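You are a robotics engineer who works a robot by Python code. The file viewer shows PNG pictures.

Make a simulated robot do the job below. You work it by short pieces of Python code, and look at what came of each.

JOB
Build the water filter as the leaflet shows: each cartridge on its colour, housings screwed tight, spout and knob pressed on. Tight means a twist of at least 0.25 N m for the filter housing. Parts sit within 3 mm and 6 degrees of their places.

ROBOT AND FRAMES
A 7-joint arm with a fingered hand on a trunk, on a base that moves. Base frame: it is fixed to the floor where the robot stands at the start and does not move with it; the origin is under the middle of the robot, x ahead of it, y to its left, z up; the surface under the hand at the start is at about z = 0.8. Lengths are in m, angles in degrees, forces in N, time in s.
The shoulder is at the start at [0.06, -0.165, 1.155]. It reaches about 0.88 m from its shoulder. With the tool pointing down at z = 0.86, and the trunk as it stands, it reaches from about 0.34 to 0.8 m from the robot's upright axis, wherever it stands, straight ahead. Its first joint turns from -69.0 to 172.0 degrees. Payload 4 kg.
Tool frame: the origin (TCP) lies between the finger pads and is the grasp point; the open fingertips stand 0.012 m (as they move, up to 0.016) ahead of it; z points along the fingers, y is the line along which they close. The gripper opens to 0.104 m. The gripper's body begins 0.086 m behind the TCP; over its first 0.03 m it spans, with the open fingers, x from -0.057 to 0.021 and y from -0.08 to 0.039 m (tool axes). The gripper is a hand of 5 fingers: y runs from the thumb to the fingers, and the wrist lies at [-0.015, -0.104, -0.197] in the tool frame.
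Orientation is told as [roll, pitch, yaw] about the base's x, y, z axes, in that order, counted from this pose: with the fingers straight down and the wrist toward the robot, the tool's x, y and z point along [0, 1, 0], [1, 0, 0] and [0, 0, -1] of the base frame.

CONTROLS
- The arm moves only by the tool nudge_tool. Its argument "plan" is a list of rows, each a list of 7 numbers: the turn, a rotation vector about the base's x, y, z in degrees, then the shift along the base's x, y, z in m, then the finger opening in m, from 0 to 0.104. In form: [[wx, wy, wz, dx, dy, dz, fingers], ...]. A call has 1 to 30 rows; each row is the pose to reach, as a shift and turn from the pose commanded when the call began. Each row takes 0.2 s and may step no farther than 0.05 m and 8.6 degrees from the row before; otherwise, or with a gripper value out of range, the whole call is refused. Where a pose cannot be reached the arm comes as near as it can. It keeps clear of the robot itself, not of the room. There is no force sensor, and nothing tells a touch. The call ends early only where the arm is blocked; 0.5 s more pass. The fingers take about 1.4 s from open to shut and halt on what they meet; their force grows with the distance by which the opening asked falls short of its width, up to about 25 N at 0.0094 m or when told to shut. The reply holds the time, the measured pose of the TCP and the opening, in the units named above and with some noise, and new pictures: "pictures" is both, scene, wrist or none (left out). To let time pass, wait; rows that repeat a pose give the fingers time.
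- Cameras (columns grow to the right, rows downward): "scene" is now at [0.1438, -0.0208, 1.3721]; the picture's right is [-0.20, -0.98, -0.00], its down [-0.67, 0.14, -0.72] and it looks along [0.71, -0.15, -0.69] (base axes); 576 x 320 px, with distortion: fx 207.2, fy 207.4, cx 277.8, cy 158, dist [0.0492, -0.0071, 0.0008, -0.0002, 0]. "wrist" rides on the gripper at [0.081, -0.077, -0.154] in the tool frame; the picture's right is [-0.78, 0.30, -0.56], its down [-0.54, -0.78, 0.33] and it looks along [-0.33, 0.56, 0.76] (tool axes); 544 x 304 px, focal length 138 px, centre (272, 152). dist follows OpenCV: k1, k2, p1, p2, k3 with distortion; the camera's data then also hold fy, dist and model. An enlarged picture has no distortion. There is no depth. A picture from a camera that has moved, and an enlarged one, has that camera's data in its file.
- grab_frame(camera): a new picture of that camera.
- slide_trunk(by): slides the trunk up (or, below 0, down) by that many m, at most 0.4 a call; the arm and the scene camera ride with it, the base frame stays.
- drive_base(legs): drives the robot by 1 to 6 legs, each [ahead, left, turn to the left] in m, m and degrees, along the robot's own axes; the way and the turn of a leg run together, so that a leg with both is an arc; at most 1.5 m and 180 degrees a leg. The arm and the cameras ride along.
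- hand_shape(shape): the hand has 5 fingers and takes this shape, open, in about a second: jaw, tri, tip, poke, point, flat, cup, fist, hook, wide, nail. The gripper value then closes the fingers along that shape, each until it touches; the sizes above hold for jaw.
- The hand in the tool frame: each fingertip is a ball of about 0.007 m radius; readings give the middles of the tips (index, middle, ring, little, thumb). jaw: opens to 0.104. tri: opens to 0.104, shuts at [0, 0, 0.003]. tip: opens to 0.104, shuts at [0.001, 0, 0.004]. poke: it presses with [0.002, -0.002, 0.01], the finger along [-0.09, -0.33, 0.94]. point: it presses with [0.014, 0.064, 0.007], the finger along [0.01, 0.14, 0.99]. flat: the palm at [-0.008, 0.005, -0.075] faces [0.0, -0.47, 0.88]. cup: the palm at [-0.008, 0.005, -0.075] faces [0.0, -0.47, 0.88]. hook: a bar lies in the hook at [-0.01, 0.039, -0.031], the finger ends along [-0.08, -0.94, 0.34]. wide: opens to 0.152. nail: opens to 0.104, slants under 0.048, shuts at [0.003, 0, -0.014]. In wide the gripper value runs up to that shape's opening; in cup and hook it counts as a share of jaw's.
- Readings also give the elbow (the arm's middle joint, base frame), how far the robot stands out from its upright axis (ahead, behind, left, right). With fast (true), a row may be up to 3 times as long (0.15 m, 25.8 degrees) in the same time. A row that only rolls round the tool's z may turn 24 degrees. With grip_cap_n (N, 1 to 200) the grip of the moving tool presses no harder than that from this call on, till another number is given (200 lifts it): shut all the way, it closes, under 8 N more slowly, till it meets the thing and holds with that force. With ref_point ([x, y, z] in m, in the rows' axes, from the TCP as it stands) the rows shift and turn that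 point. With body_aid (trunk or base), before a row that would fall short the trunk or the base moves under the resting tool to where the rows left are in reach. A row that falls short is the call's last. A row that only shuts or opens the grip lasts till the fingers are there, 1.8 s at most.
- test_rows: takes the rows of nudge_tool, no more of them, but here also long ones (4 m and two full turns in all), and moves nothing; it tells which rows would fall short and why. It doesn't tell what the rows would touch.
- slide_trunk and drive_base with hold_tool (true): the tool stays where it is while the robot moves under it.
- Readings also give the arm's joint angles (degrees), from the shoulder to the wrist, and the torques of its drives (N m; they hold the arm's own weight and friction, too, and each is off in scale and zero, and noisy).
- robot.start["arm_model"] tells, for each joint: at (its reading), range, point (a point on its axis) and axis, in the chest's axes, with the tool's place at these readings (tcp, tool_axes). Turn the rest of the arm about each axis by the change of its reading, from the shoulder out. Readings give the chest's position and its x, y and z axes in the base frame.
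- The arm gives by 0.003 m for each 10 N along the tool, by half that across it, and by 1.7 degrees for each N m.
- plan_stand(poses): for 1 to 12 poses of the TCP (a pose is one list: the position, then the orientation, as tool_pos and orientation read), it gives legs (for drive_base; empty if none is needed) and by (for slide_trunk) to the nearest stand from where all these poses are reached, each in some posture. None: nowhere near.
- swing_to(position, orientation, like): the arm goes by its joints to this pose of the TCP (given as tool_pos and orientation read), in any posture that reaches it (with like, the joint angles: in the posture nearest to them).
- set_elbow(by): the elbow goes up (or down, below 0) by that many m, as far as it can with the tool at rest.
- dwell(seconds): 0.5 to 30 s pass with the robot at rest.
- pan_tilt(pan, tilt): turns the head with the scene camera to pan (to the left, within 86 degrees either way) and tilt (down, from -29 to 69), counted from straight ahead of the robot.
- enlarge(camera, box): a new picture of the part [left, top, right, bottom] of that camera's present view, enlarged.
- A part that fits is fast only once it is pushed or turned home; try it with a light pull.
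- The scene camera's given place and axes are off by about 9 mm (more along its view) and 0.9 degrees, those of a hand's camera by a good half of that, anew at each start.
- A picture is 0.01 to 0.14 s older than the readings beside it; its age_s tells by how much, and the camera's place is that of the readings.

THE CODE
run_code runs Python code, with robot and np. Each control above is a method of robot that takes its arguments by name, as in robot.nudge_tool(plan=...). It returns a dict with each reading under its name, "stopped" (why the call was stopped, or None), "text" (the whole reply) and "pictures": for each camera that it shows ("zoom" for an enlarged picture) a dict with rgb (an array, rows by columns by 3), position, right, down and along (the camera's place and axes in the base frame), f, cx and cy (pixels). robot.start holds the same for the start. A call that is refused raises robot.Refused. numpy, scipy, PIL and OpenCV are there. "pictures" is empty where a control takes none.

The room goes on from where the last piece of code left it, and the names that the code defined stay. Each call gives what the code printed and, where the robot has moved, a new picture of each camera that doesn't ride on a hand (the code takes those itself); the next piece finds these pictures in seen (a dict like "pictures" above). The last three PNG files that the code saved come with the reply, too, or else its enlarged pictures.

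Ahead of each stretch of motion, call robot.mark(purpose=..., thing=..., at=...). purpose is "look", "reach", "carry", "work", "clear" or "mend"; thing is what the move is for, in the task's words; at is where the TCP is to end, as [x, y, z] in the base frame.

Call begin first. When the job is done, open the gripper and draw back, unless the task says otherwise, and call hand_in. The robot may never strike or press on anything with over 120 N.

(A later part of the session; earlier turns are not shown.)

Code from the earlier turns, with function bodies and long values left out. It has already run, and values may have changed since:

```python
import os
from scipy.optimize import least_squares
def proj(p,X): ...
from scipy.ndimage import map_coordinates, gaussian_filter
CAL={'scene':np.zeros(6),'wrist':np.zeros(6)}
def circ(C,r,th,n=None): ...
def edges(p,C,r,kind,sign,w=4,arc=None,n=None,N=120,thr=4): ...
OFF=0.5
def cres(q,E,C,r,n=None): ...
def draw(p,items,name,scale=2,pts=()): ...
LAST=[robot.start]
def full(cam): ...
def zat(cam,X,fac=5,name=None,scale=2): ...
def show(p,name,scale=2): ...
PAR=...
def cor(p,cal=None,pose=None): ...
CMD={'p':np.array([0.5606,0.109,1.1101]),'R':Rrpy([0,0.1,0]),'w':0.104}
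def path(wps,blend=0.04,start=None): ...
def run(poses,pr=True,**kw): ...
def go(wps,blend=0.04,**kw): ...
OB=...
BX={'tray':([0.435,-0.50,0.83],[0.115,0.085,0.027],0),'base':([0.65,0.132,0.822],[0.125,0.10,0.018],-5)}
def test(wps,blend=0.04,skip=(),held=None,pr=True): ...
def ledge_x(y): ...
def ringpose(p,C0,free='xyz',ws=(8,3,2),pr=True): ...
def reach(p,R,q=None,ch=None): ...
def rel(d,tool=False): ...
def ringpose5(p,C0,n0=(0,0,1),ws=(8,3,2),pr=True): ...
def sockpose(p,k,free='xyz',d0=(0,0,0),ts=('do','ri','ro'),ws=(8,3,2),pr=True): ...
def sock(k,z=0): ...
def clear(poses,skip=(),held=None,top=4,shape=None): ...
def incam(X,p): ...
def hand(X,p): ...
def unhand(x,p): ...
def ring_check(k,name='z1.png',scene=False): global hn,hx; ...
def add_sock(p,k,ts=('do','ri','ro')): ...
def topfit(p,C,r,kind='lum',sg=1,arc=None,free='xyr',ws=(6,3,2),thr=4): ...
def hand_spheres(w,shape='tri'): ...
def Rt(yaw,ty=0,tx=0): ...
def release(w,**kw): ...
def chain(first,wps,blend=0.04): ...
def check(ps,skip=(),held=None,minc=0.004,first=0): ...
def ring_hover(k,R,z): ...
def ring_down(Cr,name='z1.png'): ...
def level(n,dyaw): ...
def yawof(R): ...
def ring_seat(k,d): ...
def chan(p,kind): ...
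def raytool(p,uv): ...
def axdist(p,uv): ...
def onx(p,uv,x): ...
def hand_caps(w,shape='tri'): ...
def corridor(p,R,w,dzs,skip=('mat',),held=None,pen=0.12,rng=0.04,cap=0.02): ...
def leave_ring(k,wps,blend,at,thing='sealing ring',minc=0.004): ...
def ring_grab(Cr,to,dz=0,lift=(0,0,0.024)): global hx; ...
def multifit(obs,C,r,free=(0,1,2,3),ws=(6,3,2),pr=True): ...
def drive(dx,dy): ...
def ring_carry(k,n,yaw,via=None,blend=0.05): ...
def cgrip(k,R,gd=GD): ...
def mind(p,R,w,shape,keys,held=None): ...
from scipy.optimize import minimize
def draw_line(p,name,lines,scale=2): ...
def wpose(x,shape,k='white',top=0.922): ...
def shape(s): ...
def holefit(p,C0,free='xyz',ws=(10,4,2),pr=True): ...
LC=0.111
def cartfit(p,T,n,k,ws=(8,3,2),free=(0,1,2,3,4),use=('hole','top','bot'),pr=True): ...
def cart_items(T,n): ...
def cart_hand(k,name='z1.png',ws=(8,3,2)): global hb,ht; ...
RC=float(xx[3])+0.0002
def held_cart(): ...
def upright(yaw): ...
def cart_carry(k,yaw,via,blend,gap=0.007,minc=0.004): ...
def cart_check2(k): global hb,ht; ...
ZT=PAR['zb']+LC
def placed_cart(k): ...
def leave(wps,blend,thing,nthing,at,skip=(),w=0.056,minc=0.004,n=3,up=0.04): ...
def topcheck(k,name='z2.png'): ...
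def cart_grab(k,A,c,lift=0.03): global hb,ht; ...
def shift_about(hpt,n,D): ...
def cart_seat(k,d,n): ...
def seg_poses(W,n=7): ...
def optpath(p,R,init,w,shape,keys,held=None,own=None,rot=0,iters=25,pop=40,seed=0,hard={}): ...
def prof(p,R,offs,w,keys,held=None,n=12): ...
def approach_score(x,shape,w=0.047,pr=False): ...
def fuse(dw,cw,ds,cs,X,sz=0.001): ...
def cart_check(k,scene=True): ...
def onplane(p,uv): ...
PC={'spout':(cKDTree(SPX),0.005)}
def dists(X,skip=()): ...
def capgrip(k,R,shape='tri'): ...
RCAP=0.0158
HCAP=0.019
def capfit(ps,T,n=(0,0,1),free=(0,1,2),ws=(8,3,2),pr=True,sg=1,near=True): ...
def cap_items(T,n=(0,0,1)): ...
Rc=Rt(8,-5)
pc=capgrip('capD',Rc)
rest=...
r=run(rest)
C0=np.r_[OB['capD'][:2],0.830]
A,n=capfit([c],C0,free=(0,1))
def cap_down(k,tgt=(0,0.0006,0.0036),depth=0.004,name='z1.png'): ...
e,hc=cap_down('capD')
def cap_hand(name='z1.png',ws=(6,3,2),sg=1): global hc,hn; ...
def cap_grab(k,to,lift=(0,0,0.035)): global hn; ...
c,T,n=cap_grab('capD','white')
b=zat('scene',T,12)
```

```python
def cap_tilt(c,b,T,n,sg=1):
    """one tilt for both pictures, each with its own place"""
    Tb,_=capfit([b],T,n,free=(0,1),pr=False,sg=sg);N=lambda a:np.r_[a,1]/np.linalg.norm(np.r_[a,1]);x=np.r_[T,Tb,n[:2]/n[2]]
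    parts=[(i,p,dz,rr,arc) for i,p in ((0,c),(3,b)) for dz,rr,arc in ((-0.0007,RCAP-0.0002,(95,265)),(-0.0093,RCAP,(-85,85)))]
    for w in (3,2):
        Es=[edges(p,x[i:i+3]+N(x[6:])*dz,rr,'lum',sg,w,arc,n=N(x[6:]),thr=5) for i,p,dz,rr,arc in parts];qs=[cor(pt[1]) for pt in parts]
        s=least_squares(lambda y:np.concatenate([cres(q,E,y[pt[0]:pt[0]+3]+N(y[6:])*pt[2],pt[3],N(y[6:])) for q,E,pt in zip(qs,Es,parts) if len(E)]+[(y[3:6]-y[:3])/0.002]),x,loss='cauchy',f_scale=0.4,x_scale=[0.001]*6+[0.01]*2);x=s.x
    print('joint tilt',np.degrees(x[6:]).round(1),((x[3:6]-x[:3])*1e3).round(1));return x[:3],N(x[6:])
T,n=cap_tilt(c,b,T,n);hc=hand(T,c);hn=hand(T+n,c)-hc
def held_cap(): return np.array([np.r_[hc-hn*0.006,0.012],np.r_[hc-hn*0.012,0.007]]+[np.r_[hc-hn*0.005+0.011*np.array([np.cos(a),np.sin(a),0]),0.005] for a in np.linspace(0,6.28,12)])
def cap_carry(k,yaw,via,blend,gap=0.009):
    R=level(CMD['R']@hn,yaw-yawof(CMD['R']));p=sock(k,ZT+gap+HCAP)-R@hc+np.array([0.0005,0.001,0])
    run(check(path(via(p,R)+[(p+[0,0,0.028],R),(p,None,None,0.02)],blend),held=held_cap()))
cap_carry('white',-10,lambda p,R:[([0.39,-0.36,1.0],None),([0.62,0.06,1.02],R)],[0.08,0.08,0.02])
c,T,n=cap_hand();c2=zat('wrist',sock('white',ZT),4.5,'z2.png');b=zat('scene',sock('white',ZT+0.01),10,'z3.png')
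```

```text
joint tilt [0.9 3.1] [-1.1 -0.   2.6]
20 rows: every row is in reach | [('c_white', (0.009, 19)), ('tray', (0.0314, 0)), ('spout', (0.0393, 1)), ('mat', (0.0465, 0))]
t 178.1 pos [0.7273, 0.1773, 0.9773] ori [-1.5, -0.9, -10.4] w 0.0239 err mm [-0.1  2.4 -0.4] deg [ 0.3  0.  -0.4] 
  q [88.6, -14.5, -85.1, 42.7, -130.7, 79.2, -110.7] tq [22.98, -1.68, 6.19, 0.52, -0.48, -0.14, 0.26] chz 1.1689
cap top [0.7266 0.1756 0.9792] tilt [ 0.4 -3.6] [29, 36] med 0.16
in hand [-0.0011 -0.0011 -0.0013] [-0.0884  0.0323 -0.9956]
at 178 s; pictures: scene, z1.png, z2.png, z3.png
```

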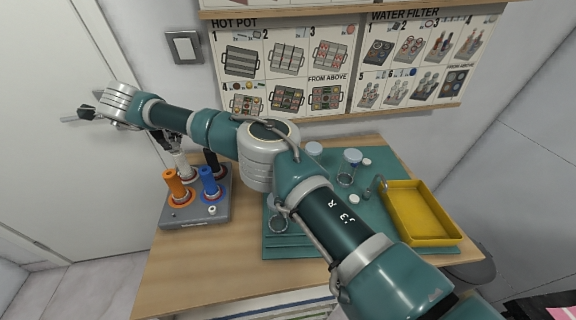

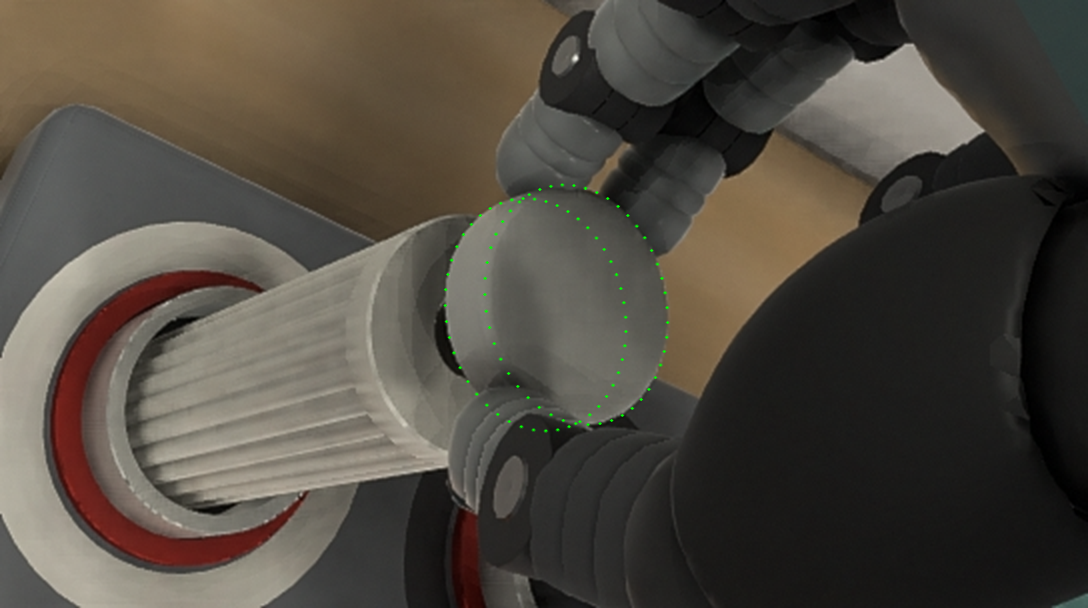

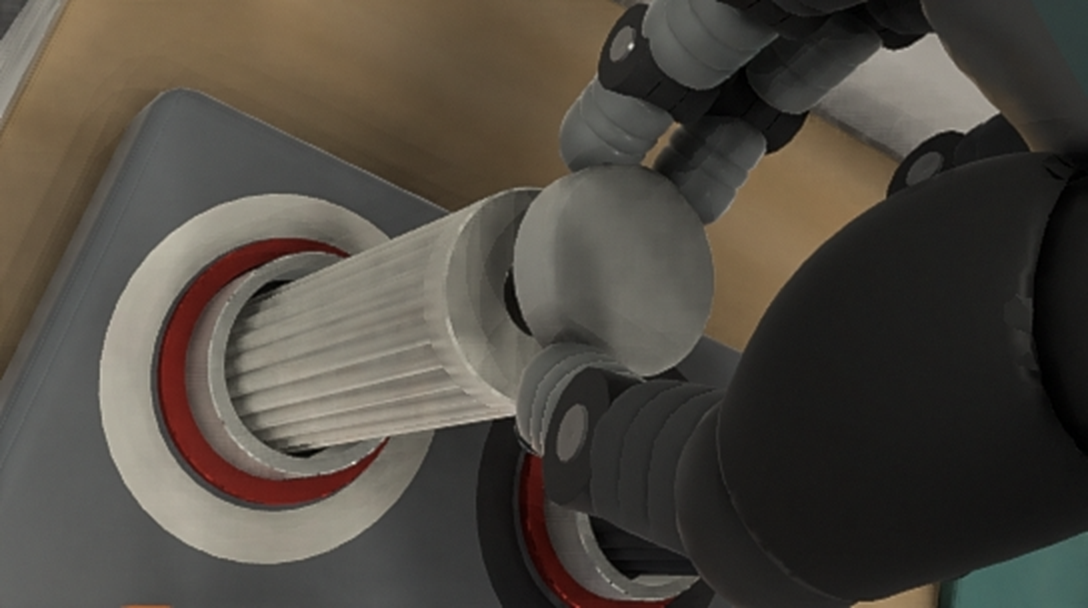

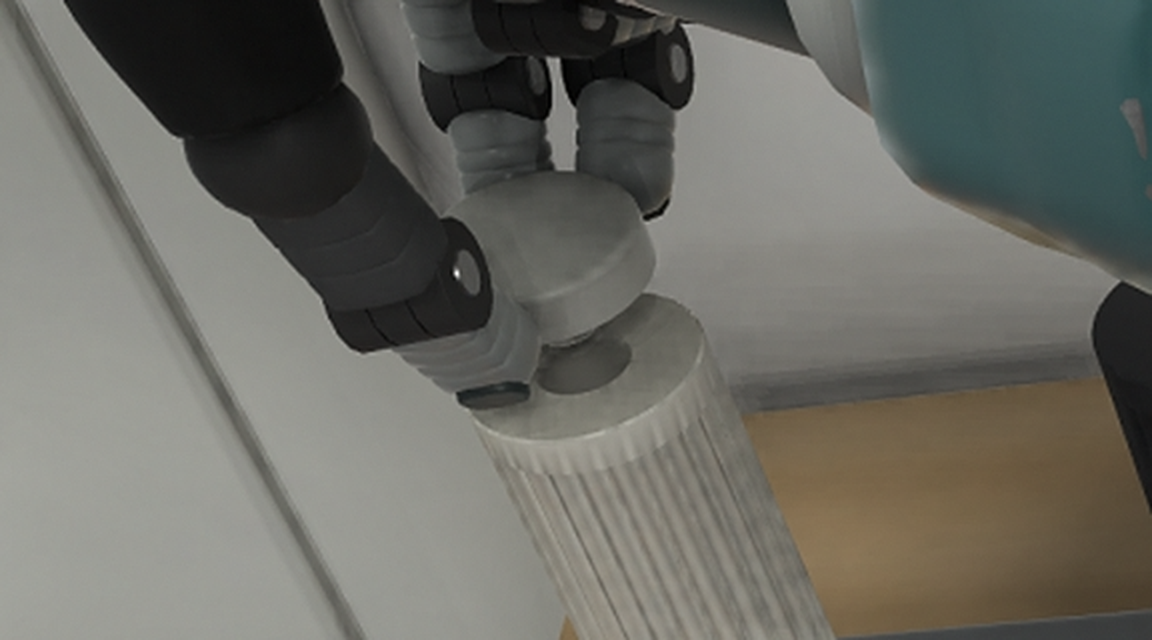

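```python
_edges=edges
def edges(p,C,r,kind,sign,w=4,arc=None,n=None,N=120,thr=4):
    if kind!='any': return _edges(p,C,r,kind,sign,w,arc,n,N,thr)
    q=cor(p);a0=np.arctan2(q['position'][1]-C[1],q['position'][0]-C[0])
    th=a0+(np.linspace(0,2*np.pi,N,endpoint=False) if arc is None else np.radians(np.linspace(arc[0],arc[1],max(8,int(N*(arc[1]-arc[0])/360)))))
    uv=proj(q,circ(C,r,th,n));t=proj(q,circ(C,r,th+0.01,n))-uv;t/=np.linalg.norm(t,axis=1)[:,None];nn=np.c_[t[:,1],-t[:,0]]
    s=np.arange(-w-1,w+1.01,0.25);P=uv[:,None,:]+s[None,:,None]*nn[:,None,:];H,W=p['rgb'].shape[:2]
    V=np.stack([map_coordinates(gaussian_filter(p['rgb'][...,i].astype(float),0.7),[P[...,1]-OFF,P[...,0]-OFF],order=1,mode='nearest') for i in range(3)],-1)
    G=np.linalg.norm(V[:,4:]-V[:,:-4],axis=2)/np.sqrt(3);ss=s[2:-2];out=[]
    for i,j in enumerate(G.argmax(1)):
        if j==0 or j==len(ss)-1 or G[i,j]<min(thr,3) or not(3<uv[i,0]<W-3 and 3<uv[i,1]<H-3): continue
        lo,hi=max(j-4,0),min(j+5,len(ss));g=np.clip(G[i,lo:hi]-0.5*G[i,j],0,None);out.append(uv[i]+nn[i]*(g@ss[lo:hi])/g.sum())
    return np.array(out).reshape(-1,2)
def gridfit(p,C,parts,rng=0.003,step=0.00025,n=None):
    """best xy shift of a set of arcs (dz,r,arc,weight) by the strength of the colour step along them"""
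    q=cor(p);I=np.stack([gaussian_filter(p['rgb'][...,i].astype(float),0.9) for i in range(3)],-1);gy,gx=np.gradient(I,axis=(0,1))
    a0=np.arctan2(q['position'][1]-C[1],q['position'][0]-C[0]);X=[];Tn=[];Wt=[];nv=np.array([0,0,1.]) if n is None else n
    for dz,r,arc,wt in parts:
        th=a0+np.radians(np.arange(arc[0],arc[1],3.));x=circ(C+nv*dz,r,th,nv);t=proj(q,circ(C+nv*dz,r,th+0.01,nv))-proj(q,x);t/=np.linalg.norm(t,axis=1)[:,None];X.append(x);Tn.append(np.c_[t[:,1],-t[:,0]]);Wt+=[wt]*len(th)
    X=np.vstack(X);Tn=np.vstack(Tn);Wt=np.array(Wt)
    def score(d):
        uv=proj(q,X+[d[0],d[1],0])-OFF;g=np.stack([map_coordinates(gx[...,i],[uv[:,1],uv[:,0]],order=1)*Tn[:,0]+map_coordinates(gy[...,i],[uv[:,1],uv[:,0]],order=1)*Tn[:,1] for i in range(3)],-1)
        return (np.sqrt(np.linalg.norm(g,axis=1))*Wt).sum()/Wt.sum()
    g=np.arange(-rng,rng+1e-9,step);Sg=np.array([[score((a,b_)) for b_ in g] for a in g]);i,j=np.unravel_index(Sg.argmax(),Sg.shape)
    s=minimize(lambda d:-score(d/1000),[g[i]*1000,g[j]*1000],method='Nelder-Mead',options=dict(xatol=0.02,initial_simplex=np.array([g[i],g[j]])*1000+np.array([[0,0],[0.2,0],[0,0.2]])))
    return np.array(C)+[s.x[0]/1000,s.x[1]/1000,0],round(-s.fun/np.median(Sg),2)
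hc=np.array([-0.0008,-0.0013,-0.0013]);hn=np.array([-0.032,0.018,-0.9993])
def cap_check(k):
    c=zat('wrist',sock(k,ZT-0.015),4.2);b=zat('scene',sock(k,ZT+0.008),10)
    S=sockpose(c,k,pr=False);H0=np.r_[S[:2],S[2]-PAR['hr']+LC-0.0007];T=unhand(hc,c);n=unhand(hc+hn,c)-T
    T2,q0=gridfit(c,T,[(-0.0007,RCAP-0.0002,(95,265),1),(-0.0094,RCAP,(-85,85),1)],rng=0.0015,n=n)
    H,q1=gridfit(c,H0,[(0,PAR['r_ch'],(-60,60),1),(0,RC-0.0002,(-120,70),1)],rng=0.0025)
    dw=T2-n*HCAP-H
    Hb,q2=gridfit(b,sock(k,ZT-0.0007),[(0,PAR['r_ch'],(-100,100),1),(0,RC-0.0002,(-100,130),1)],rng=0.0025)
    Tb,q3=gridfit(b,Hb+T2-H,[(-0.0007,RCAP-0.0002,(95,240),1),(-0.0094,RCAP,(-30,90),1)],rng=0.0025,n=n)
    ds=Tb-n*HCAP-Hb;f=fuse(dw,c,ds,b,H)
    print('stub end - hole mm: wrist',(dw*1e3).round(1),'scene',(ds*1e3).round(1),'fused',(f*1e3).round(1),'| moved in hand',((T2-T)*1e3).round(1),'hole-socket',((H-H0)*1e3).round(1),(q0,q1,q2,q3))
    draw(c,cap_items(T2,n)+[(H,0.0071),(H,RC)],'z1.png');draw(b,cap_items(Tb,n)+[(Hb,0.0071),(Hb,RC),(Tb-n*HCAP,0.006,n)],'z2.png');return f
d=cap_check('white')
```

```text
stub end - hole mm: wrist [-0.4  1.6  9.8] scene [-2.7 -1.3  9.8] fused [0.4 0.  7.3] | moved in hand [ 0.2 -0.1  0. ] hole-socket [ 0.2 -0.3  0. ] (np.float64(1.68), np.float64(1.77), np.float64(2.41), np.float64(2.47))
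at 178 s; pictures: z1.png, z2.png
```

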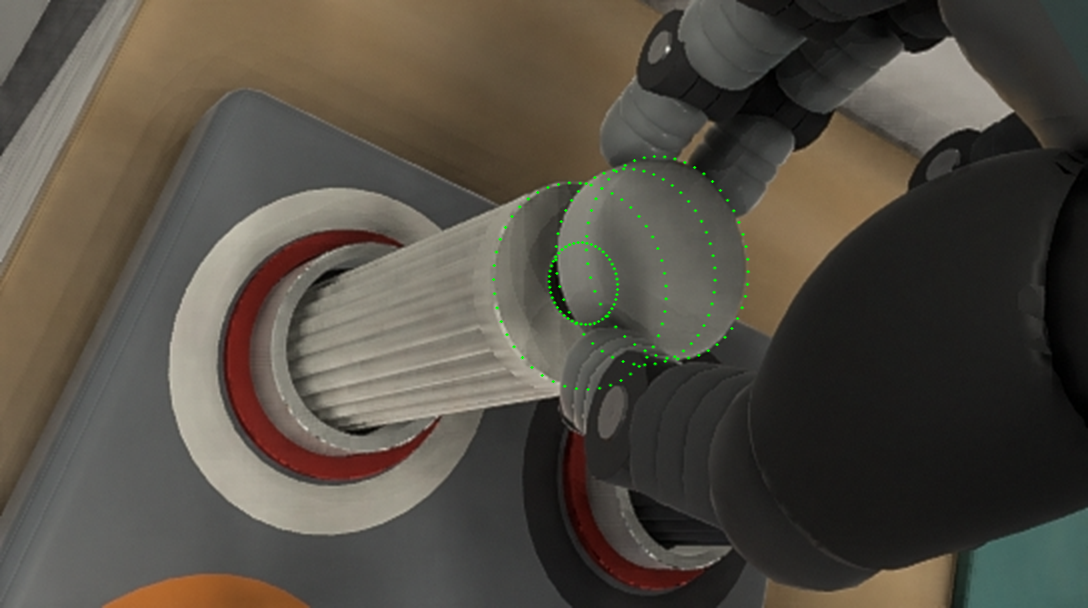

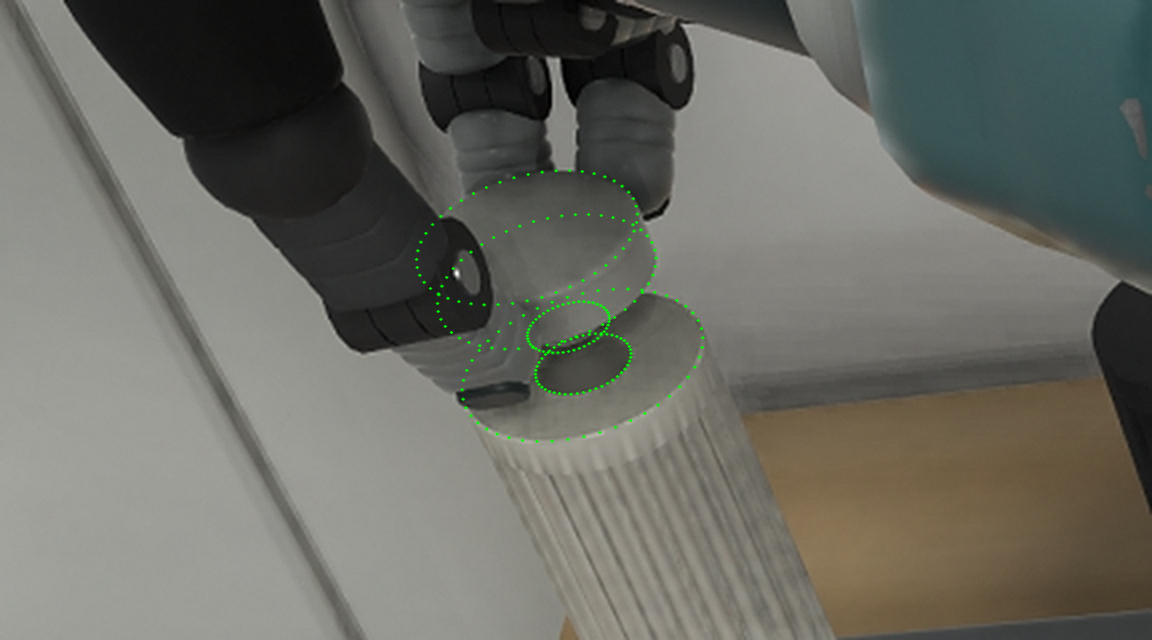

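```python
go([(rel([-0.0003,0,-0.013]),None,None,0.004)]);d=cap_check('white')
```

```text
t 179.3 pos [0.7265, 0.1769, 0.9637] ori [-1.5, -0.8, -10.3] w 0.0239 err mm [-0.6  2.  -1. ] deg [ 0.3  0.1 -0.3] 
  q [89.3, -14.3, -91.3, 42.7, -126.0, 76.2, -108.4] tq [22.76, -2.05, 5.75, 0.37, -0.63, -0.26, 0.33] chz 1.1733
stub end - hole mm: wrist [-0.7  1.1 -3.3] scene [-3.3 -1.8 -3.3] fused [ 0.1 -0.4 -5.8] | moved in hand [ 0.2 -0.1  0. ] hole-socket [ 0.5 -0.4  0. ] (np.float64(1.7), np.float64(1.52), np.float64(1.39), np.float64(2.77))
at 179 s; pictures: scene, z1.png, z2.png
```

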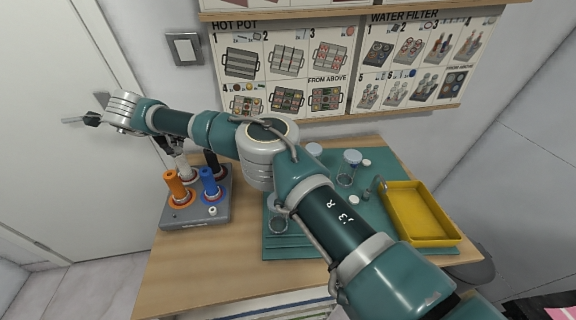

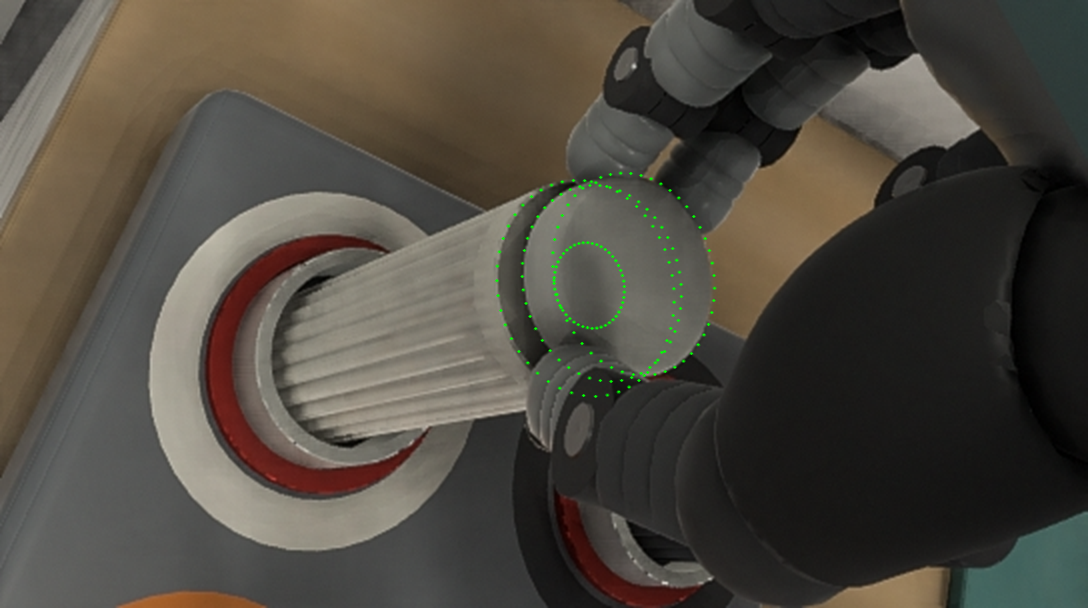

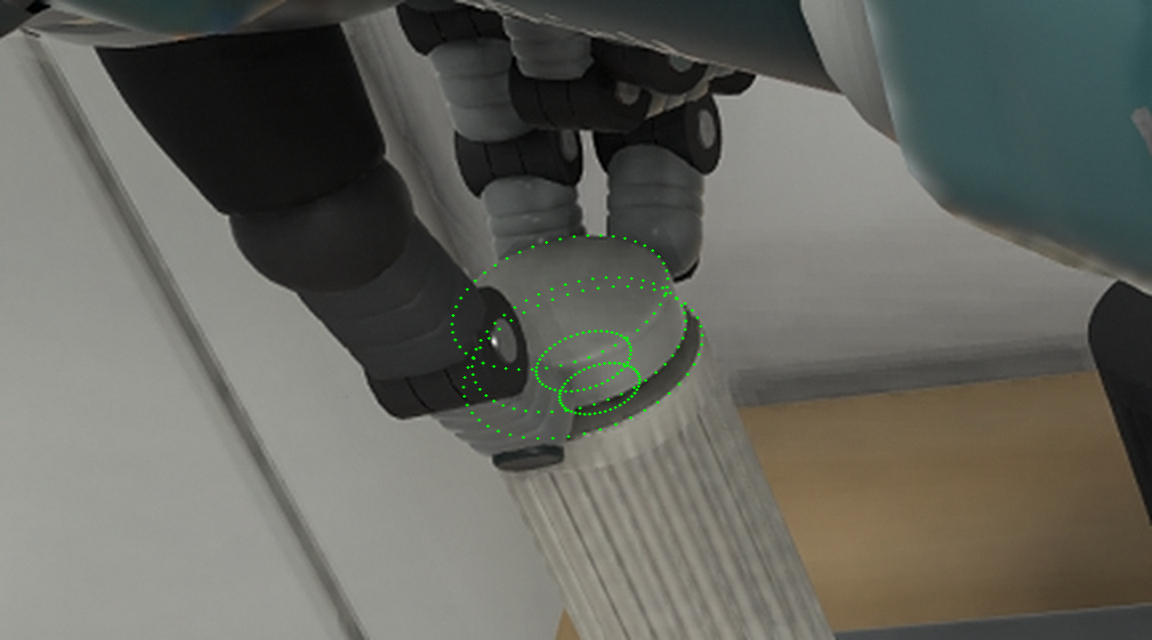

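```python
robot.mark(purpose='work',thing='cartridge cap',at=list(map(float,rel([0,0,-0.004]))))
go([(rel([0,0.0003,-0.0068]),None,None,0.003)],grip_cap_n=12);d=cap_check('white');os.replace('z2.png','z3.png')
go([(rel([0,0,0.0065]),None,None,0.004)]);d=cap_check('white')
```

```text
t 180.2 pos [0.7278, 0.1764, 0.9627] ori [-1.4, -1.2, -10.1] w 0.0229 err mm [0.7 1.2 4.8] deg [ 0.3 -0.3 -0.1] 
  q [89.0, -14.5, -91.6, 42.4, -126.3, 75.7, -108.2] tq [19.5, -2.26, 4.68, 0.59, 0.01, 0.0, 0.25] chz 1.1718
stub end - hole mm: wrist [-0.   1.3 -6.1] scene [-2.7 -0.9 -6.1] fused [ 0.4  0.2 -8.2] | moved in hand [0.1 0.4 0. ] hole-socket [ 0.1 -0.3  0. ] (np.float64(1.68), np.float64(1.47), np.float64(1.69), np.float64(2.28))
t 180.9 pos [0.7275, 0.1768, 0.9631] ori [-1.5, -0.9, -10.1] w 0.0229 err mm [ 0.4  1.6 -1.3] deg [ 0.3  0.  -0.1] 
  q [89.3, -14.4, -91.4, 42.6, -126.0, 76.1, -108.4] tq [23.73, -1.77, 5.95, 0.42, -0.6, -0.17, 0.28] chz 1.1729
stub end - hole mm: wrist [-0.5  1.7 -4.1] scene [-2.7 -1.  -4.1] fused [ 0.3  0.2 -6.4] | moved in hand [0.2 0.2 0. ] hole-socket [ 0.4 -0.4  0. ] (np.float64(1.73), np.float64(1.53), np.float64(1.47), np.float64(2.71))
at 181 s; pictures: scene, z3.png, z1.png, z2.png
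```

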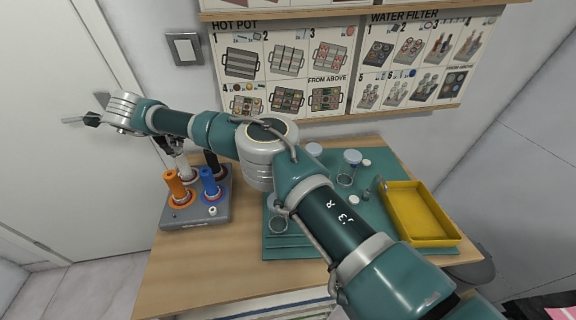

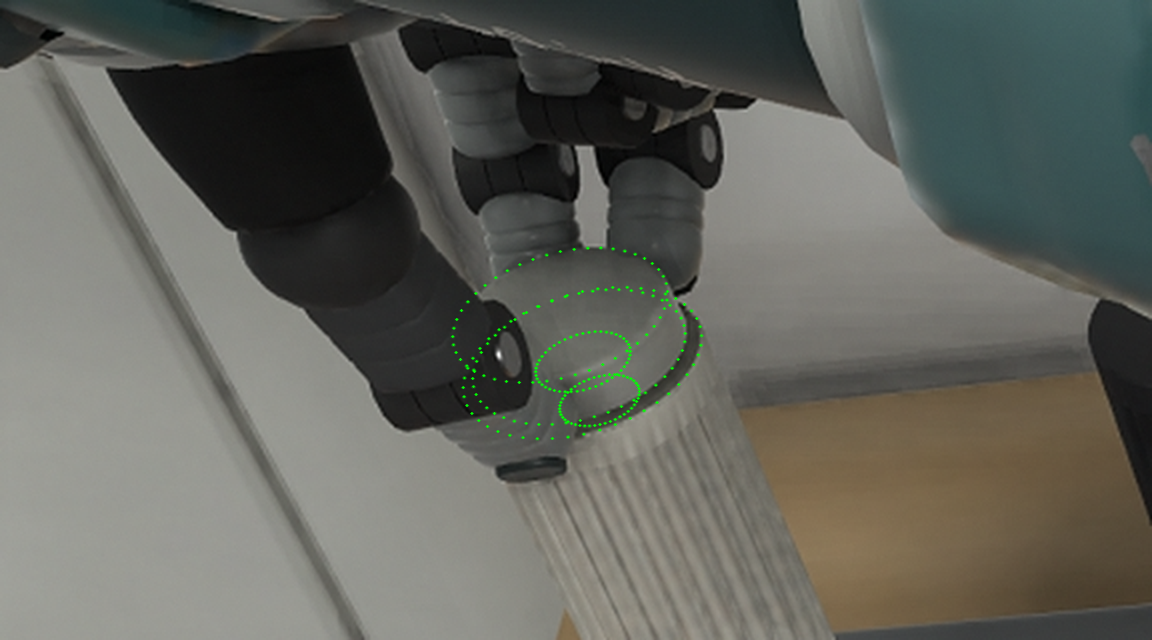

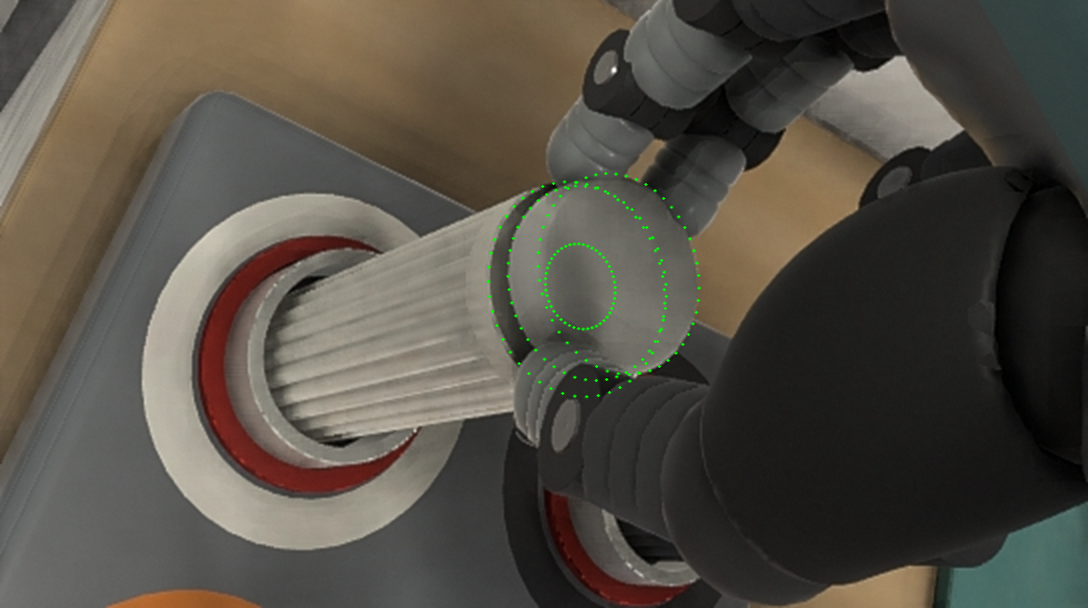

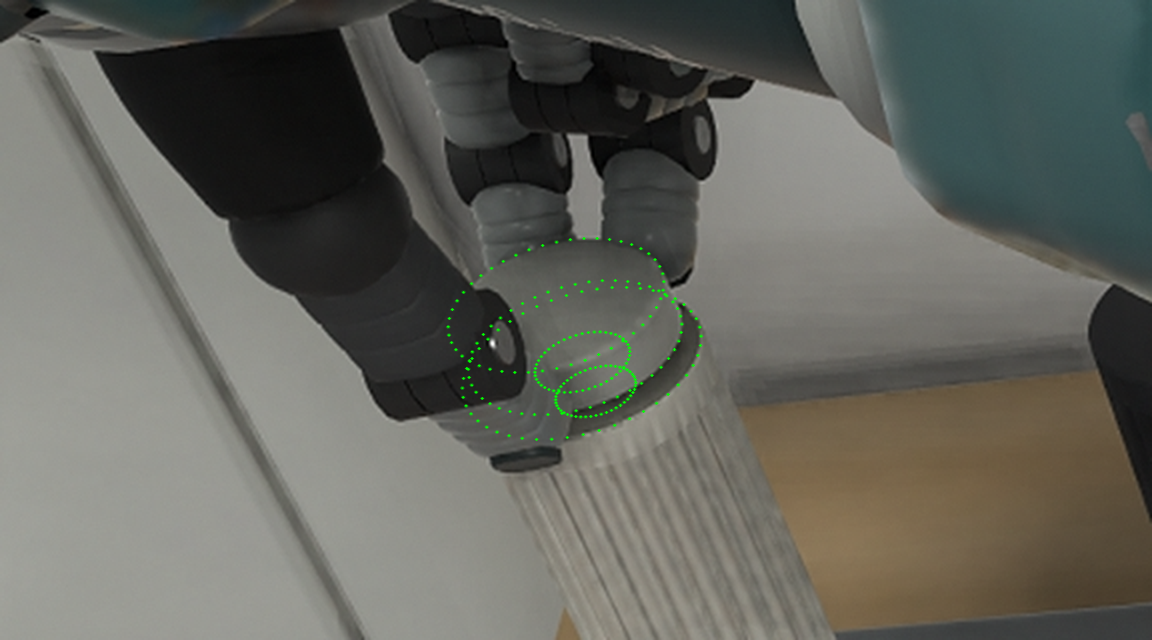

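```python
go([(rel([0,0,-0.0025]),None,None,0.003)],pr=False)
robot.mark(purpose='clear',thing='cartridge cap',at=list(map(float,rel([0,0,0.03]))))
p0=CMD['p'].copy();run(chain(release(0.046),[(p0+[0,0,0.035],None,None,0.02)]),grip_cap_n=12)
def cap_seated(k):
    c=zat('wrist',sock(k,ZT-0.015),4.2);b=zat('scene',sock(k,ZT+0.004),10)
    S=sockpose(c,k,pr=False);H0=np.r_[S[:2],S[2]-PAR['hr']+LC-0.0007];parts=[(-0.0007,RCAP-0.0002,(95,265),1),(-0.0094,RCAP,(-85,85),1)]
    H,_=gridfit(c,H0,[(0,RC-0.0002,(-100,100),1)],rng=0.0015);T,_=gridfit(c,H+[0,0,0.0094],parts,rng=0.003)
    Hb,_=gridfit(b,sock(k,ZT-0.0007),[(0,RC-0.0002,(-110,110),1)],rng=0.0015);Tb,_=gridfit(b,Hb+[0,0,0.0094],parts,rng=0.003)
    f=fuse(T-H-[0,0,0.0094],c,Tb-Hb-[0,0,0.0094],b,H,sz=0.003);print('cap - seat mm',(f*1e3).round(1),((T-H)*1e3).round(1),((Tb-Hb)*1e3).round(1))
    draw(c,cap_items(T)+[(H,RC)],'z1.png');show(b,'z2.png')
cap_seated('white')
```

```text
t 183.5 pos [0.7277, 0.1763, 0.9969] ori [-1.5, -0.9, -10.1] w 0.0448 err mm [ 0.6  1.1 -0. ] deg [ 0.3  0.  -0.1] 
  q [92.4, -14.5, -90.0, 42.2, -124.0, 78.2, -110.2] tq [23.11, -1.94, 6.13, -0.61, -0.59, -0.28, 0.18] chz 1.1729
cap - seat mm [ 0.7 -0.7 -1.7] [0.3 0.  9.4] [-1.6 -1.5  9.4]
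at 184 s; pictures: scene, z1.png, z2.png
```

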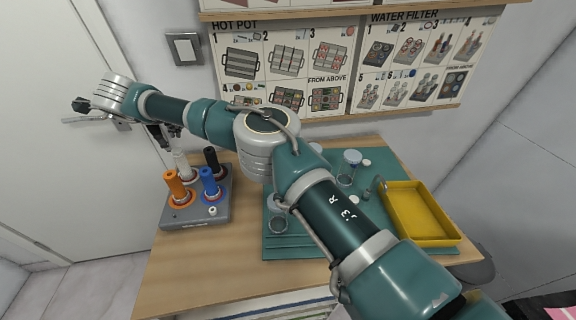

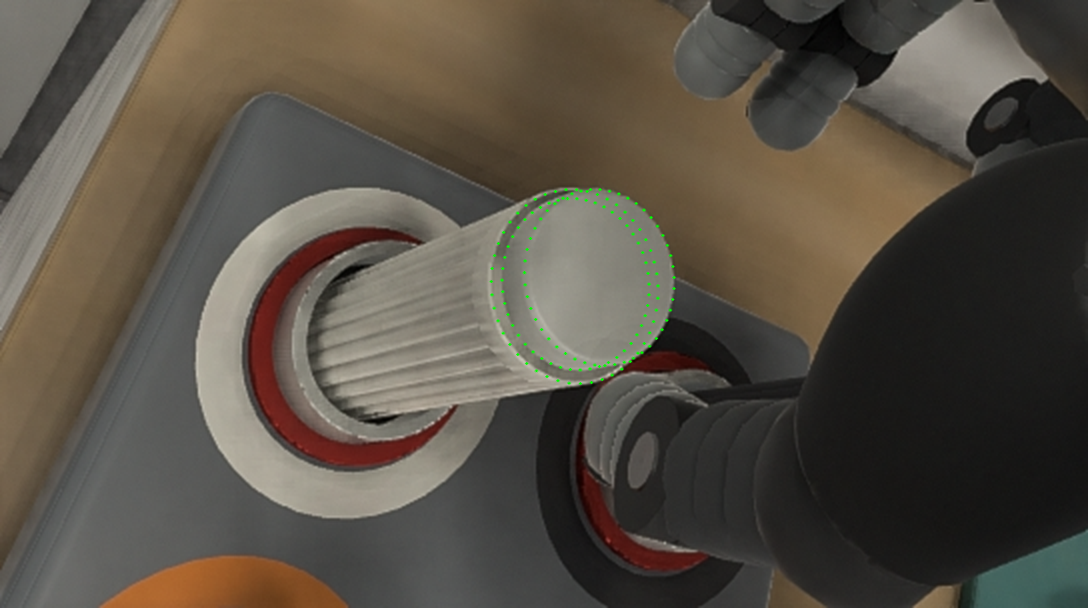

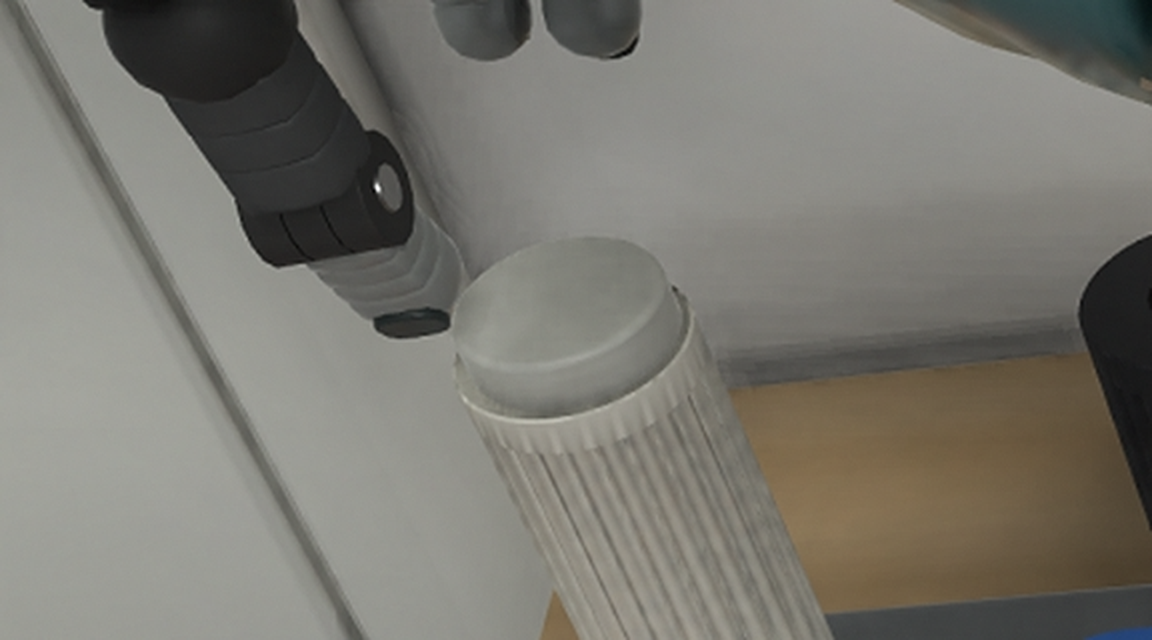

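```python
import inspect
print(OB);print(BX);print({k:(np.shape(v[0]) if isinstance(v,tuple) else np.shape(v)) for k,v in PC.items()});print(PAR);print(CAL)
p=full('scene') if len(inspect.signature(full).parameters)>=1 else None
```

```text
{'H1': [0.6728, -0.1473, 0.0293, 0.811, 0.947], 'H2': [0.6598, -0.2547, 0.0293, 0.811, 0.947], 'H3': [0.6022, -0.3626, 0.0293, 0.811, 0.947], 'H4': [0.4852, -0.099, 0.0293, 0.811, 0.947], 'capA': [np.float64(0.7461952046266337), np.float64(-0.18373988476843267), 0.0162, 0.811, 0.83], 'capB': [np.float64(0.6637074978389346), np.float64(-0.47843006500373436), 0.0162, 0.811, 0.83], 'capC': [0.5184, -0.354, 0.0162, 0.811, 0.83], 'knob': [0.6707, -0.4352, 0.0138, 0.811, 0.831], 'boss_white': [np.float64(0.7253584965574206), np.float64(0.1735639760759197), 0.024, 0.84, 0.858], 'pin_white': [np.float64(0.7253584965574206), np.float64(0.1735639760759197), 0.0065, 0.84, 0.87], 'boss_black': [np.float64(0.7168461161782078), np.float64(0.07804892244776851), 0.024, 0.84, 0.858], 'pin_black': [np.float64(0.7168461161782078), np.float64(0.07804892244776851), 0.0065, 0.84, 0.87], 'boss_orange': [np.float64(0.6329818301153252), np.float64(0.18196310971488755), 0.024, 0.84, 0.858], 'pin_orange': [np.float64(0.6329818301153252), np.float64(0.18196310971488755), 0.0065, 0.84, 0.87], 'boss_blue': [np.float64(0.624413091799948), np.float64(0.08643939657704369), 0.024, 0.84, 0.858], 'pin_blue': [np.float64(0.624413091799948), np.float64(0.08643939657704369), 0.0065, 0.84, 0.87], 'spoutsock': [np.float64(0.5563358903676935), np.float64(0.08575960570810343), 0.0115, 0.84, np.float64(0.855717686935534)], 'knobpin': [np.float64(0.5655978531404243), np.float64(0.1946663256217979), 0.004, 0.84, np.float64(0.8545213874645764)], 'c_orange': [np.float64(0.6329818301153252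), np.float64(0.18196310971488755), 0.018, 0.84, np.float64(0.9511168798179411)], 'c_black': [np.float64(0.7168461161782078), np.float64(0.07804892244776851), 0.018, 0.84, np.float64(0.9511168798179411)], 'c_white': [np.float64(0.7253584965574206), np.float64(0.1735639760759197), 0.018, 0.84, np.float64(0.9511168798179411)], 'c_blue': [np.float64(0.624413091799948), np.float64(0.08643939657704369), 0.018, 0.84, np.float64(0.9511168798179411)], 'spoutfoot': [0.5222, -0.3997, 0.0098, 0.811, 0.856], 'holder': [0.5228, -0.4, 0.012, 0.811, 0.827]}
{'tray': ([0.44, -0.503, 0.83], [0.1, 0.07, 0.028], -10), 'base': ([0.65, 0.132, 0.822], [0.125, 0.1, 0.018], -5), 'ribs': ([0.412, -0.195, 0.812], [0.022, 0.135, 0.006], -8)}
{'spout': ()}
{'zb': np.float64(0.8401168798179411), 'hr': np.float64(0.017451666496936902), 'r_do': np.float64(0.04088321519188393), 'r_di': 0.0298, 'r_ro': np.float64(0.023707101606011936), 'r_ri': np.float64(0.02037399890711312), 'zm': np.float64(0.8112245656629462), 't_ring': np.float64(0.0027612076867294315), 'r_go': np.float64(0.029292721527748), 'r_gi': np.float64(0.02442913317408153), 'hc': np.float64(0.11093325926544197), 'r_c': 0.0165, 'r_ch': np.float64(0.007070147934572585), 'hcap': 0.014, 'r_cap': 0.0165, 'b_scene': np.float64(0.05043671606005854), 'b_wrist': np.float64(0.1628404174088973), 'sx_white': np.float64(0.7253584965574206), 'sy_white': np.float64(0.1735639760759197), 'sx_black': np.float64(0.7168461161782078), 'sy_black': np.float64(0.07804892244776851), 'sx_orange': np.float64(0.6329818301153252), 'sy_orange': np.float64(0.18196310971488755), 'sx_blue': np.float64(0.624413091799948), 'sy_blue': np.float64(0.08643939657704369), 'x_orange': np.float64(0.5118730445454216), 'y_orange': np.float64(-0.19588568895292385), 'x_rC': np.float64(0.5159599220811109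), 'y_rC': np.float64(-0.2815574613161853)}
{'scene': array([-0.0048, -0.0031,  0.0082,  0.0077, -0.0009, -0.0009]), 'wrist': array([-0.0016,  0.0038, -0.001 , -0.001 , -0.003 ,  0.003 ])}
at 184 s; pictures: none, as the robot has not moved
```

```python
p=full('scene');show(p,'z1.png')
```

```text
at 184 s; pictures: z1.png
```

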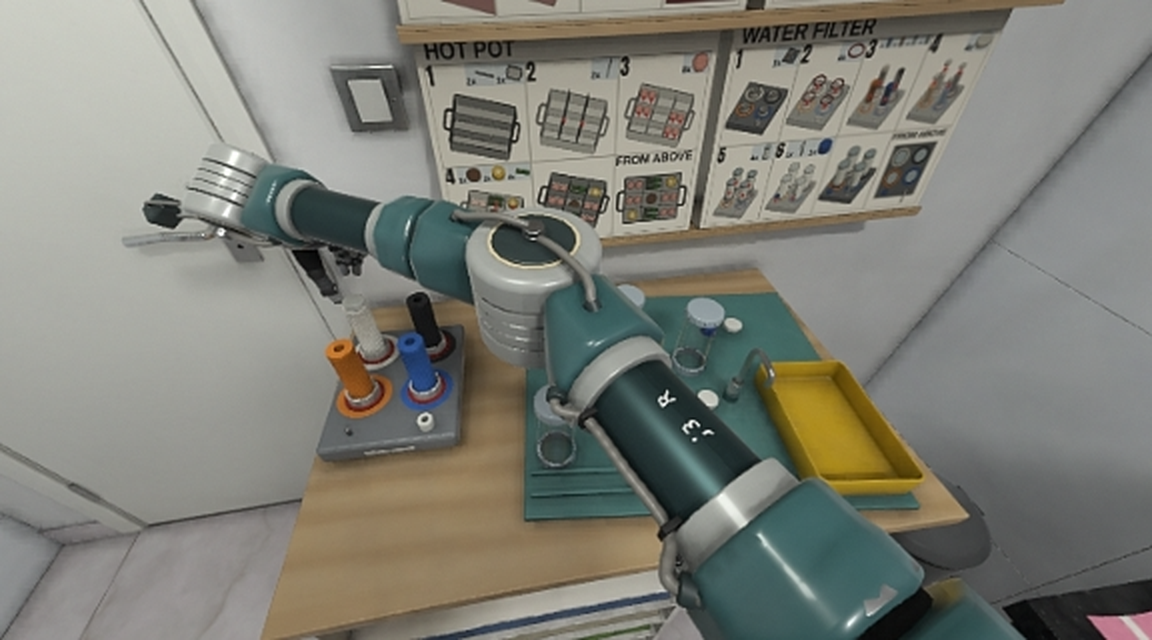

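```python
OB['c_white'][4]=0.9605
R=Rt(-20);g=capgrip('capB',R);print(g)
hv=g+[0,0,0.028]
print(clear([(g,R,0.046)],skip=('capB','mat')))
for dz in (0.03,0.06,0.1,0.14,0.17): print(dz,clear([(g+[0,0,dz],R,0.046)],skip=('capB','mat')))
wps=[((0.675,0.05,1.005),Rt(-15)),((0.645,-0.44,1.0),R),(g+[0,0,0.08],R),(hv,None,None,0.02)]
ps=path(wps,[0.06,0.07,0.02])
try: check(ps,first=1)
except Exception as e: print(e)
for p_,R_,w_ in ps: print(p_.round(3),clear([(p_,R_,w_)],top=2))
```

```text
[ 0.6634 -0.4783  0.8297]
[('H3', (0.0217, 0)), ('knob', (0.0252, 0)), ('spout', (0.057, 0)), ('tray', (0.07, 0))]
0.03 [('knob', (0.0339, 0)), ('H3', (0.0517, 0)), ('ledge', (0.0648, 0)), ('tray', (0.0731, 0))]
0.06 [('ledge', (0.056, 0)), ('knob', (0.0566, 0)), ('H3', (0.0641, 0)), ('tray', (0.0842, 0))]
0.1 [('ledge', (0.0483, 0)), ('H3', (0.066, 0)), ('knob', (0.093, 0)), ('tray', (0.1033, 0))]
0.14 [('ledge', (0.0493, 0)), ('H3', (0.0763, 0)), ('spout', (0.1297, 0)), ('knob', (0.1313, 0))]
0.17 [('ledge', (0.0535, 0)), ('H3', (0.0878, 0)), ('wall', (0.1383, 0)), ('spout', (0.1416, 0))]
20 rows: every row is in reach | [('capB', (0.019, 18)), ('knob', (0.0327, 18)), ('c_white', (0.0331, 0)), ('mat', (0.0349, 18))]
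[0.722 0.164 0.998] [('c_white', (0.027, 0)), ('c_orange', (0.054, 0))]
[0.71  0.135 1.   ] [('c_white', (0.0331, 0)), ('c_black', (0.0455, 0))]
[0.693 0.093 1.002] [('c_black', (0.0393, 0)), ('c_blue', (0.0457, 0))]
[0.68  0.049 1.004] [('c_black', (0.0421, 0)), ('c_blue', (0.0465, 0))]
[0.672 0.003 1.004] [('c_black', (0.0676, 0)), ('c_blue', (0.0702, 0))]
[ 0.669 -0.042  1.004] [('ledge', (0.0735, 0)), ('H1', (0.074, 0))]
[ 0.667 -0.088  1.004] [('H1', (0.0474, 0)), ('ledge', (0.0735, 0))]
[ 0.664 -0.134  1.003] [('H1', (0.0443, 0)), ('ledge', (0.0736, 0))]
[ 0.661 -0.179  1.003] [('H1', (0.0444, 0)), ('H2', (0.0544, 0))]
[ 0.658 -0.226  1.002] [('H2', (0.0434, 0)), ('H1', (0.0644, 0))]
[ 0.655 -0.271  1.002] [('H2', (0.0429, 0)), ('ledge', (0.0739, 0))]
[ 0.653 -0.318  1.001] [('H3', (0.0508, 0)), ('H2', (0.0531, 0))]
[ 0.65  -0.363  1.001] [('H3', (0.0423, 0)), ('ledge', (0.0741, 0))]
[ 0.647 -0.408  0.999] [('H3', (0.0415, 0)), ('ledge', (0.0735, 0))]
[ 0.65  -0.446  0.976] [('H3', (0.0462, 0)), ('ledge', (0.0654, 0))]
[ 0.658 -0.467  0.937] [('H3', (0.0542, 0)), ('ledge', (0.0545, 0))]
[ 0.663 -0.476  0.909] [('ledge', (0.0509, 0)), ('H3', (0.0638, 0))]
[ 0.663 -0.478  0.889] [('capB', (0.0492, 0)), ('ledge', (0.0561, 0))]
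[ 0.663 -0.478  0.87 ] [('capB', (0.03, 0)), ('knob', (0.0405, 0))]
[ 0.663 -0.478  0.858] [('capB', (0.019, 0)), ('knob', (0.0327, 0))]
at 184 s; pictures: scene
```

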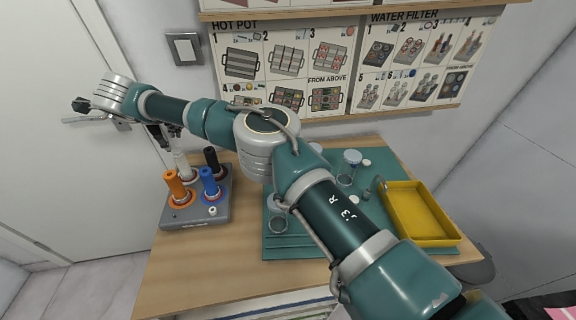

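```python
robot.mark(purpose='reach',thing='cartridge cap',at=list(map(float,g)))
r=run(ps)
print(r['fingertips'])
C0=np.r_[OB['capB'][:2],0.830];c=zat('wrist',C0,5);A,n=capfit([c],C0);draw(c,cap_items(A),'z1.png');show(full('wrist'),'z2.png')
print(hand(A,c))
```

```text
t 188.5 pos [0.6643, -0.4771, 0.858] ori [0.4, 0.3, -20.0] w 0.0448 err mm [0.9 1.2 0.3] deg [ 0.5  0.1 -0. ] 
  q [78.2, 66.7, -92.7, 75.1, -114.9, 44.7, -139.0] tq [17.76, 0.71, 9.81, -0.07, -0.34, -0.52, 0.29] chz 1.1708
[[0.0089, 0.0301, 0.0042], [-0.0096, 0.0302, 0.0039], [-0.025, -0.007, -0.0547], [-0.0362, -0.0089, -0.0619], [-0.0003, -0.0315, 0.0027]]
cap top [ 0.6653 -0.4783  0.8302] tilt [0. 0.] [56, 56] med 0.14
[0.     0.0017 0.0289]
at 189 s; pictures: scene, z1.png, z2.png
```

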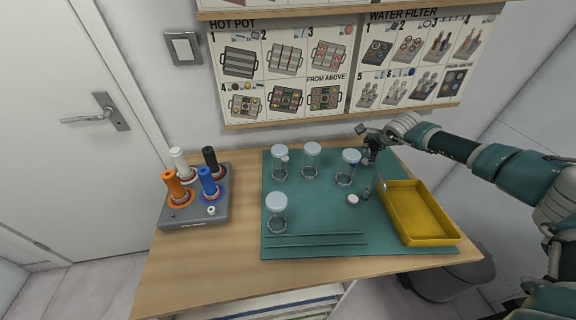

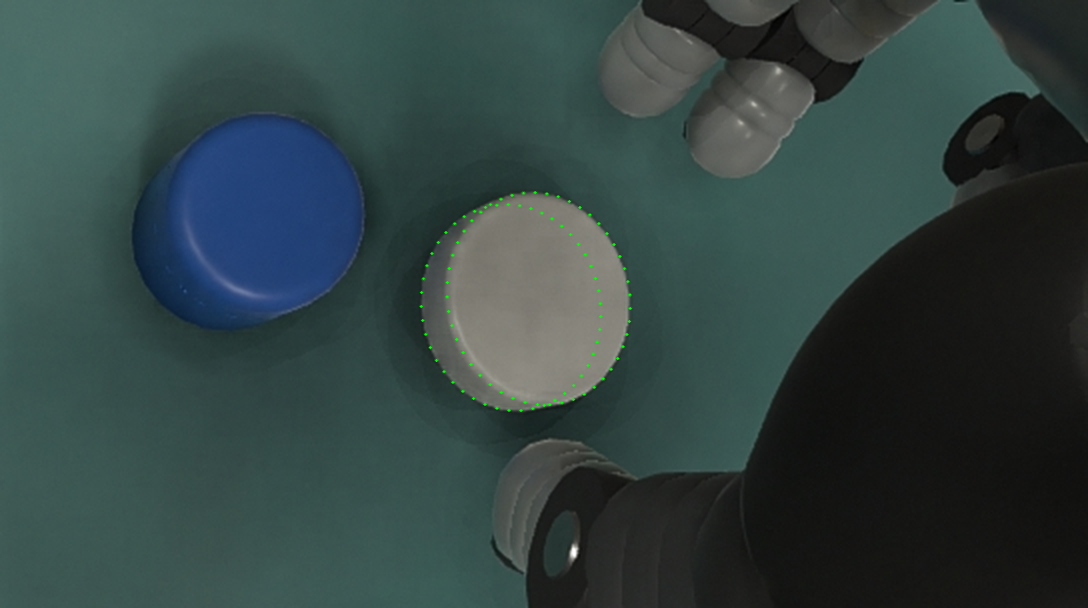

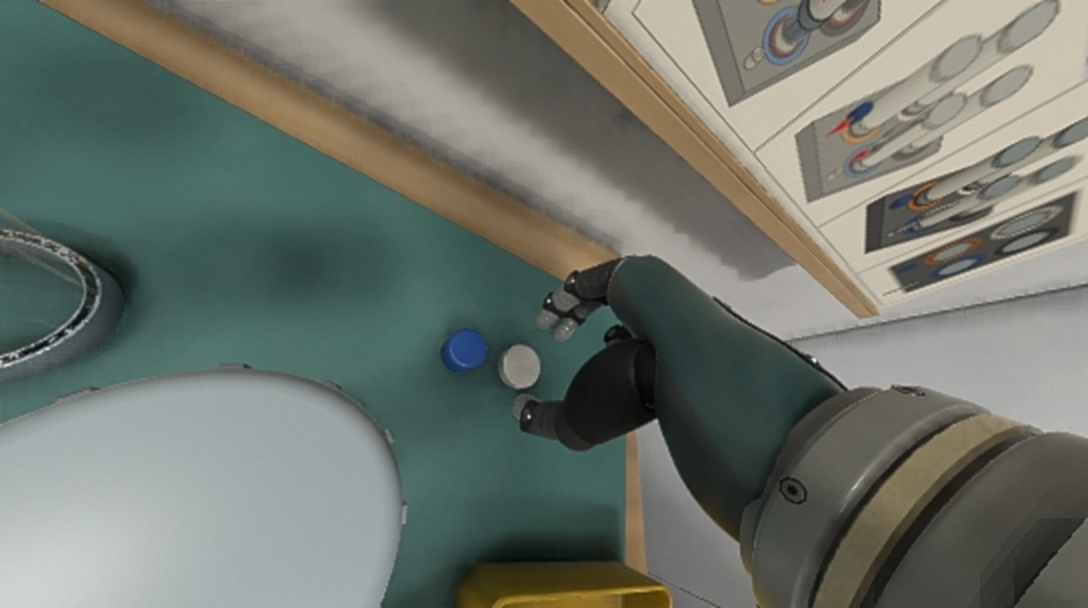

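```python
e,hc=cap_down('capB');print(hc)
```

```text
t 189.6 pos [0.6643, -0.4781, 0.8288] ori [0.4, 0.3, -19.9] w 0.0448 err mm [-0.2  0.6  0.4] deg [0.5 0.1 0.1] 
  q [75.1, 65.2, -93.3, 72.8, -115.9, 41.2, -137.7] tq [16.99, 2.08, 9.19, -0.06, -0.26, -0.61, 0.22] chz 1.1708
[[0.0089, 0.0301, 0.0042], [-0.0096, 0.0302, 0.0039], [-0.025, -0.007, -0.0547], [-0.0362, -0.0089, -0.0619], [-0.0003, -0.0315, 0.0027]]
cap top [ 0.6659 -0.4782  0.8285] tilt [0. 0.] [56, 56] med 0.2
off mm [ 0.3 -0.3 -0.2]
[-0.0002  0.001  -0.0002]
at 190 s; pictures: scene, z1.png
```

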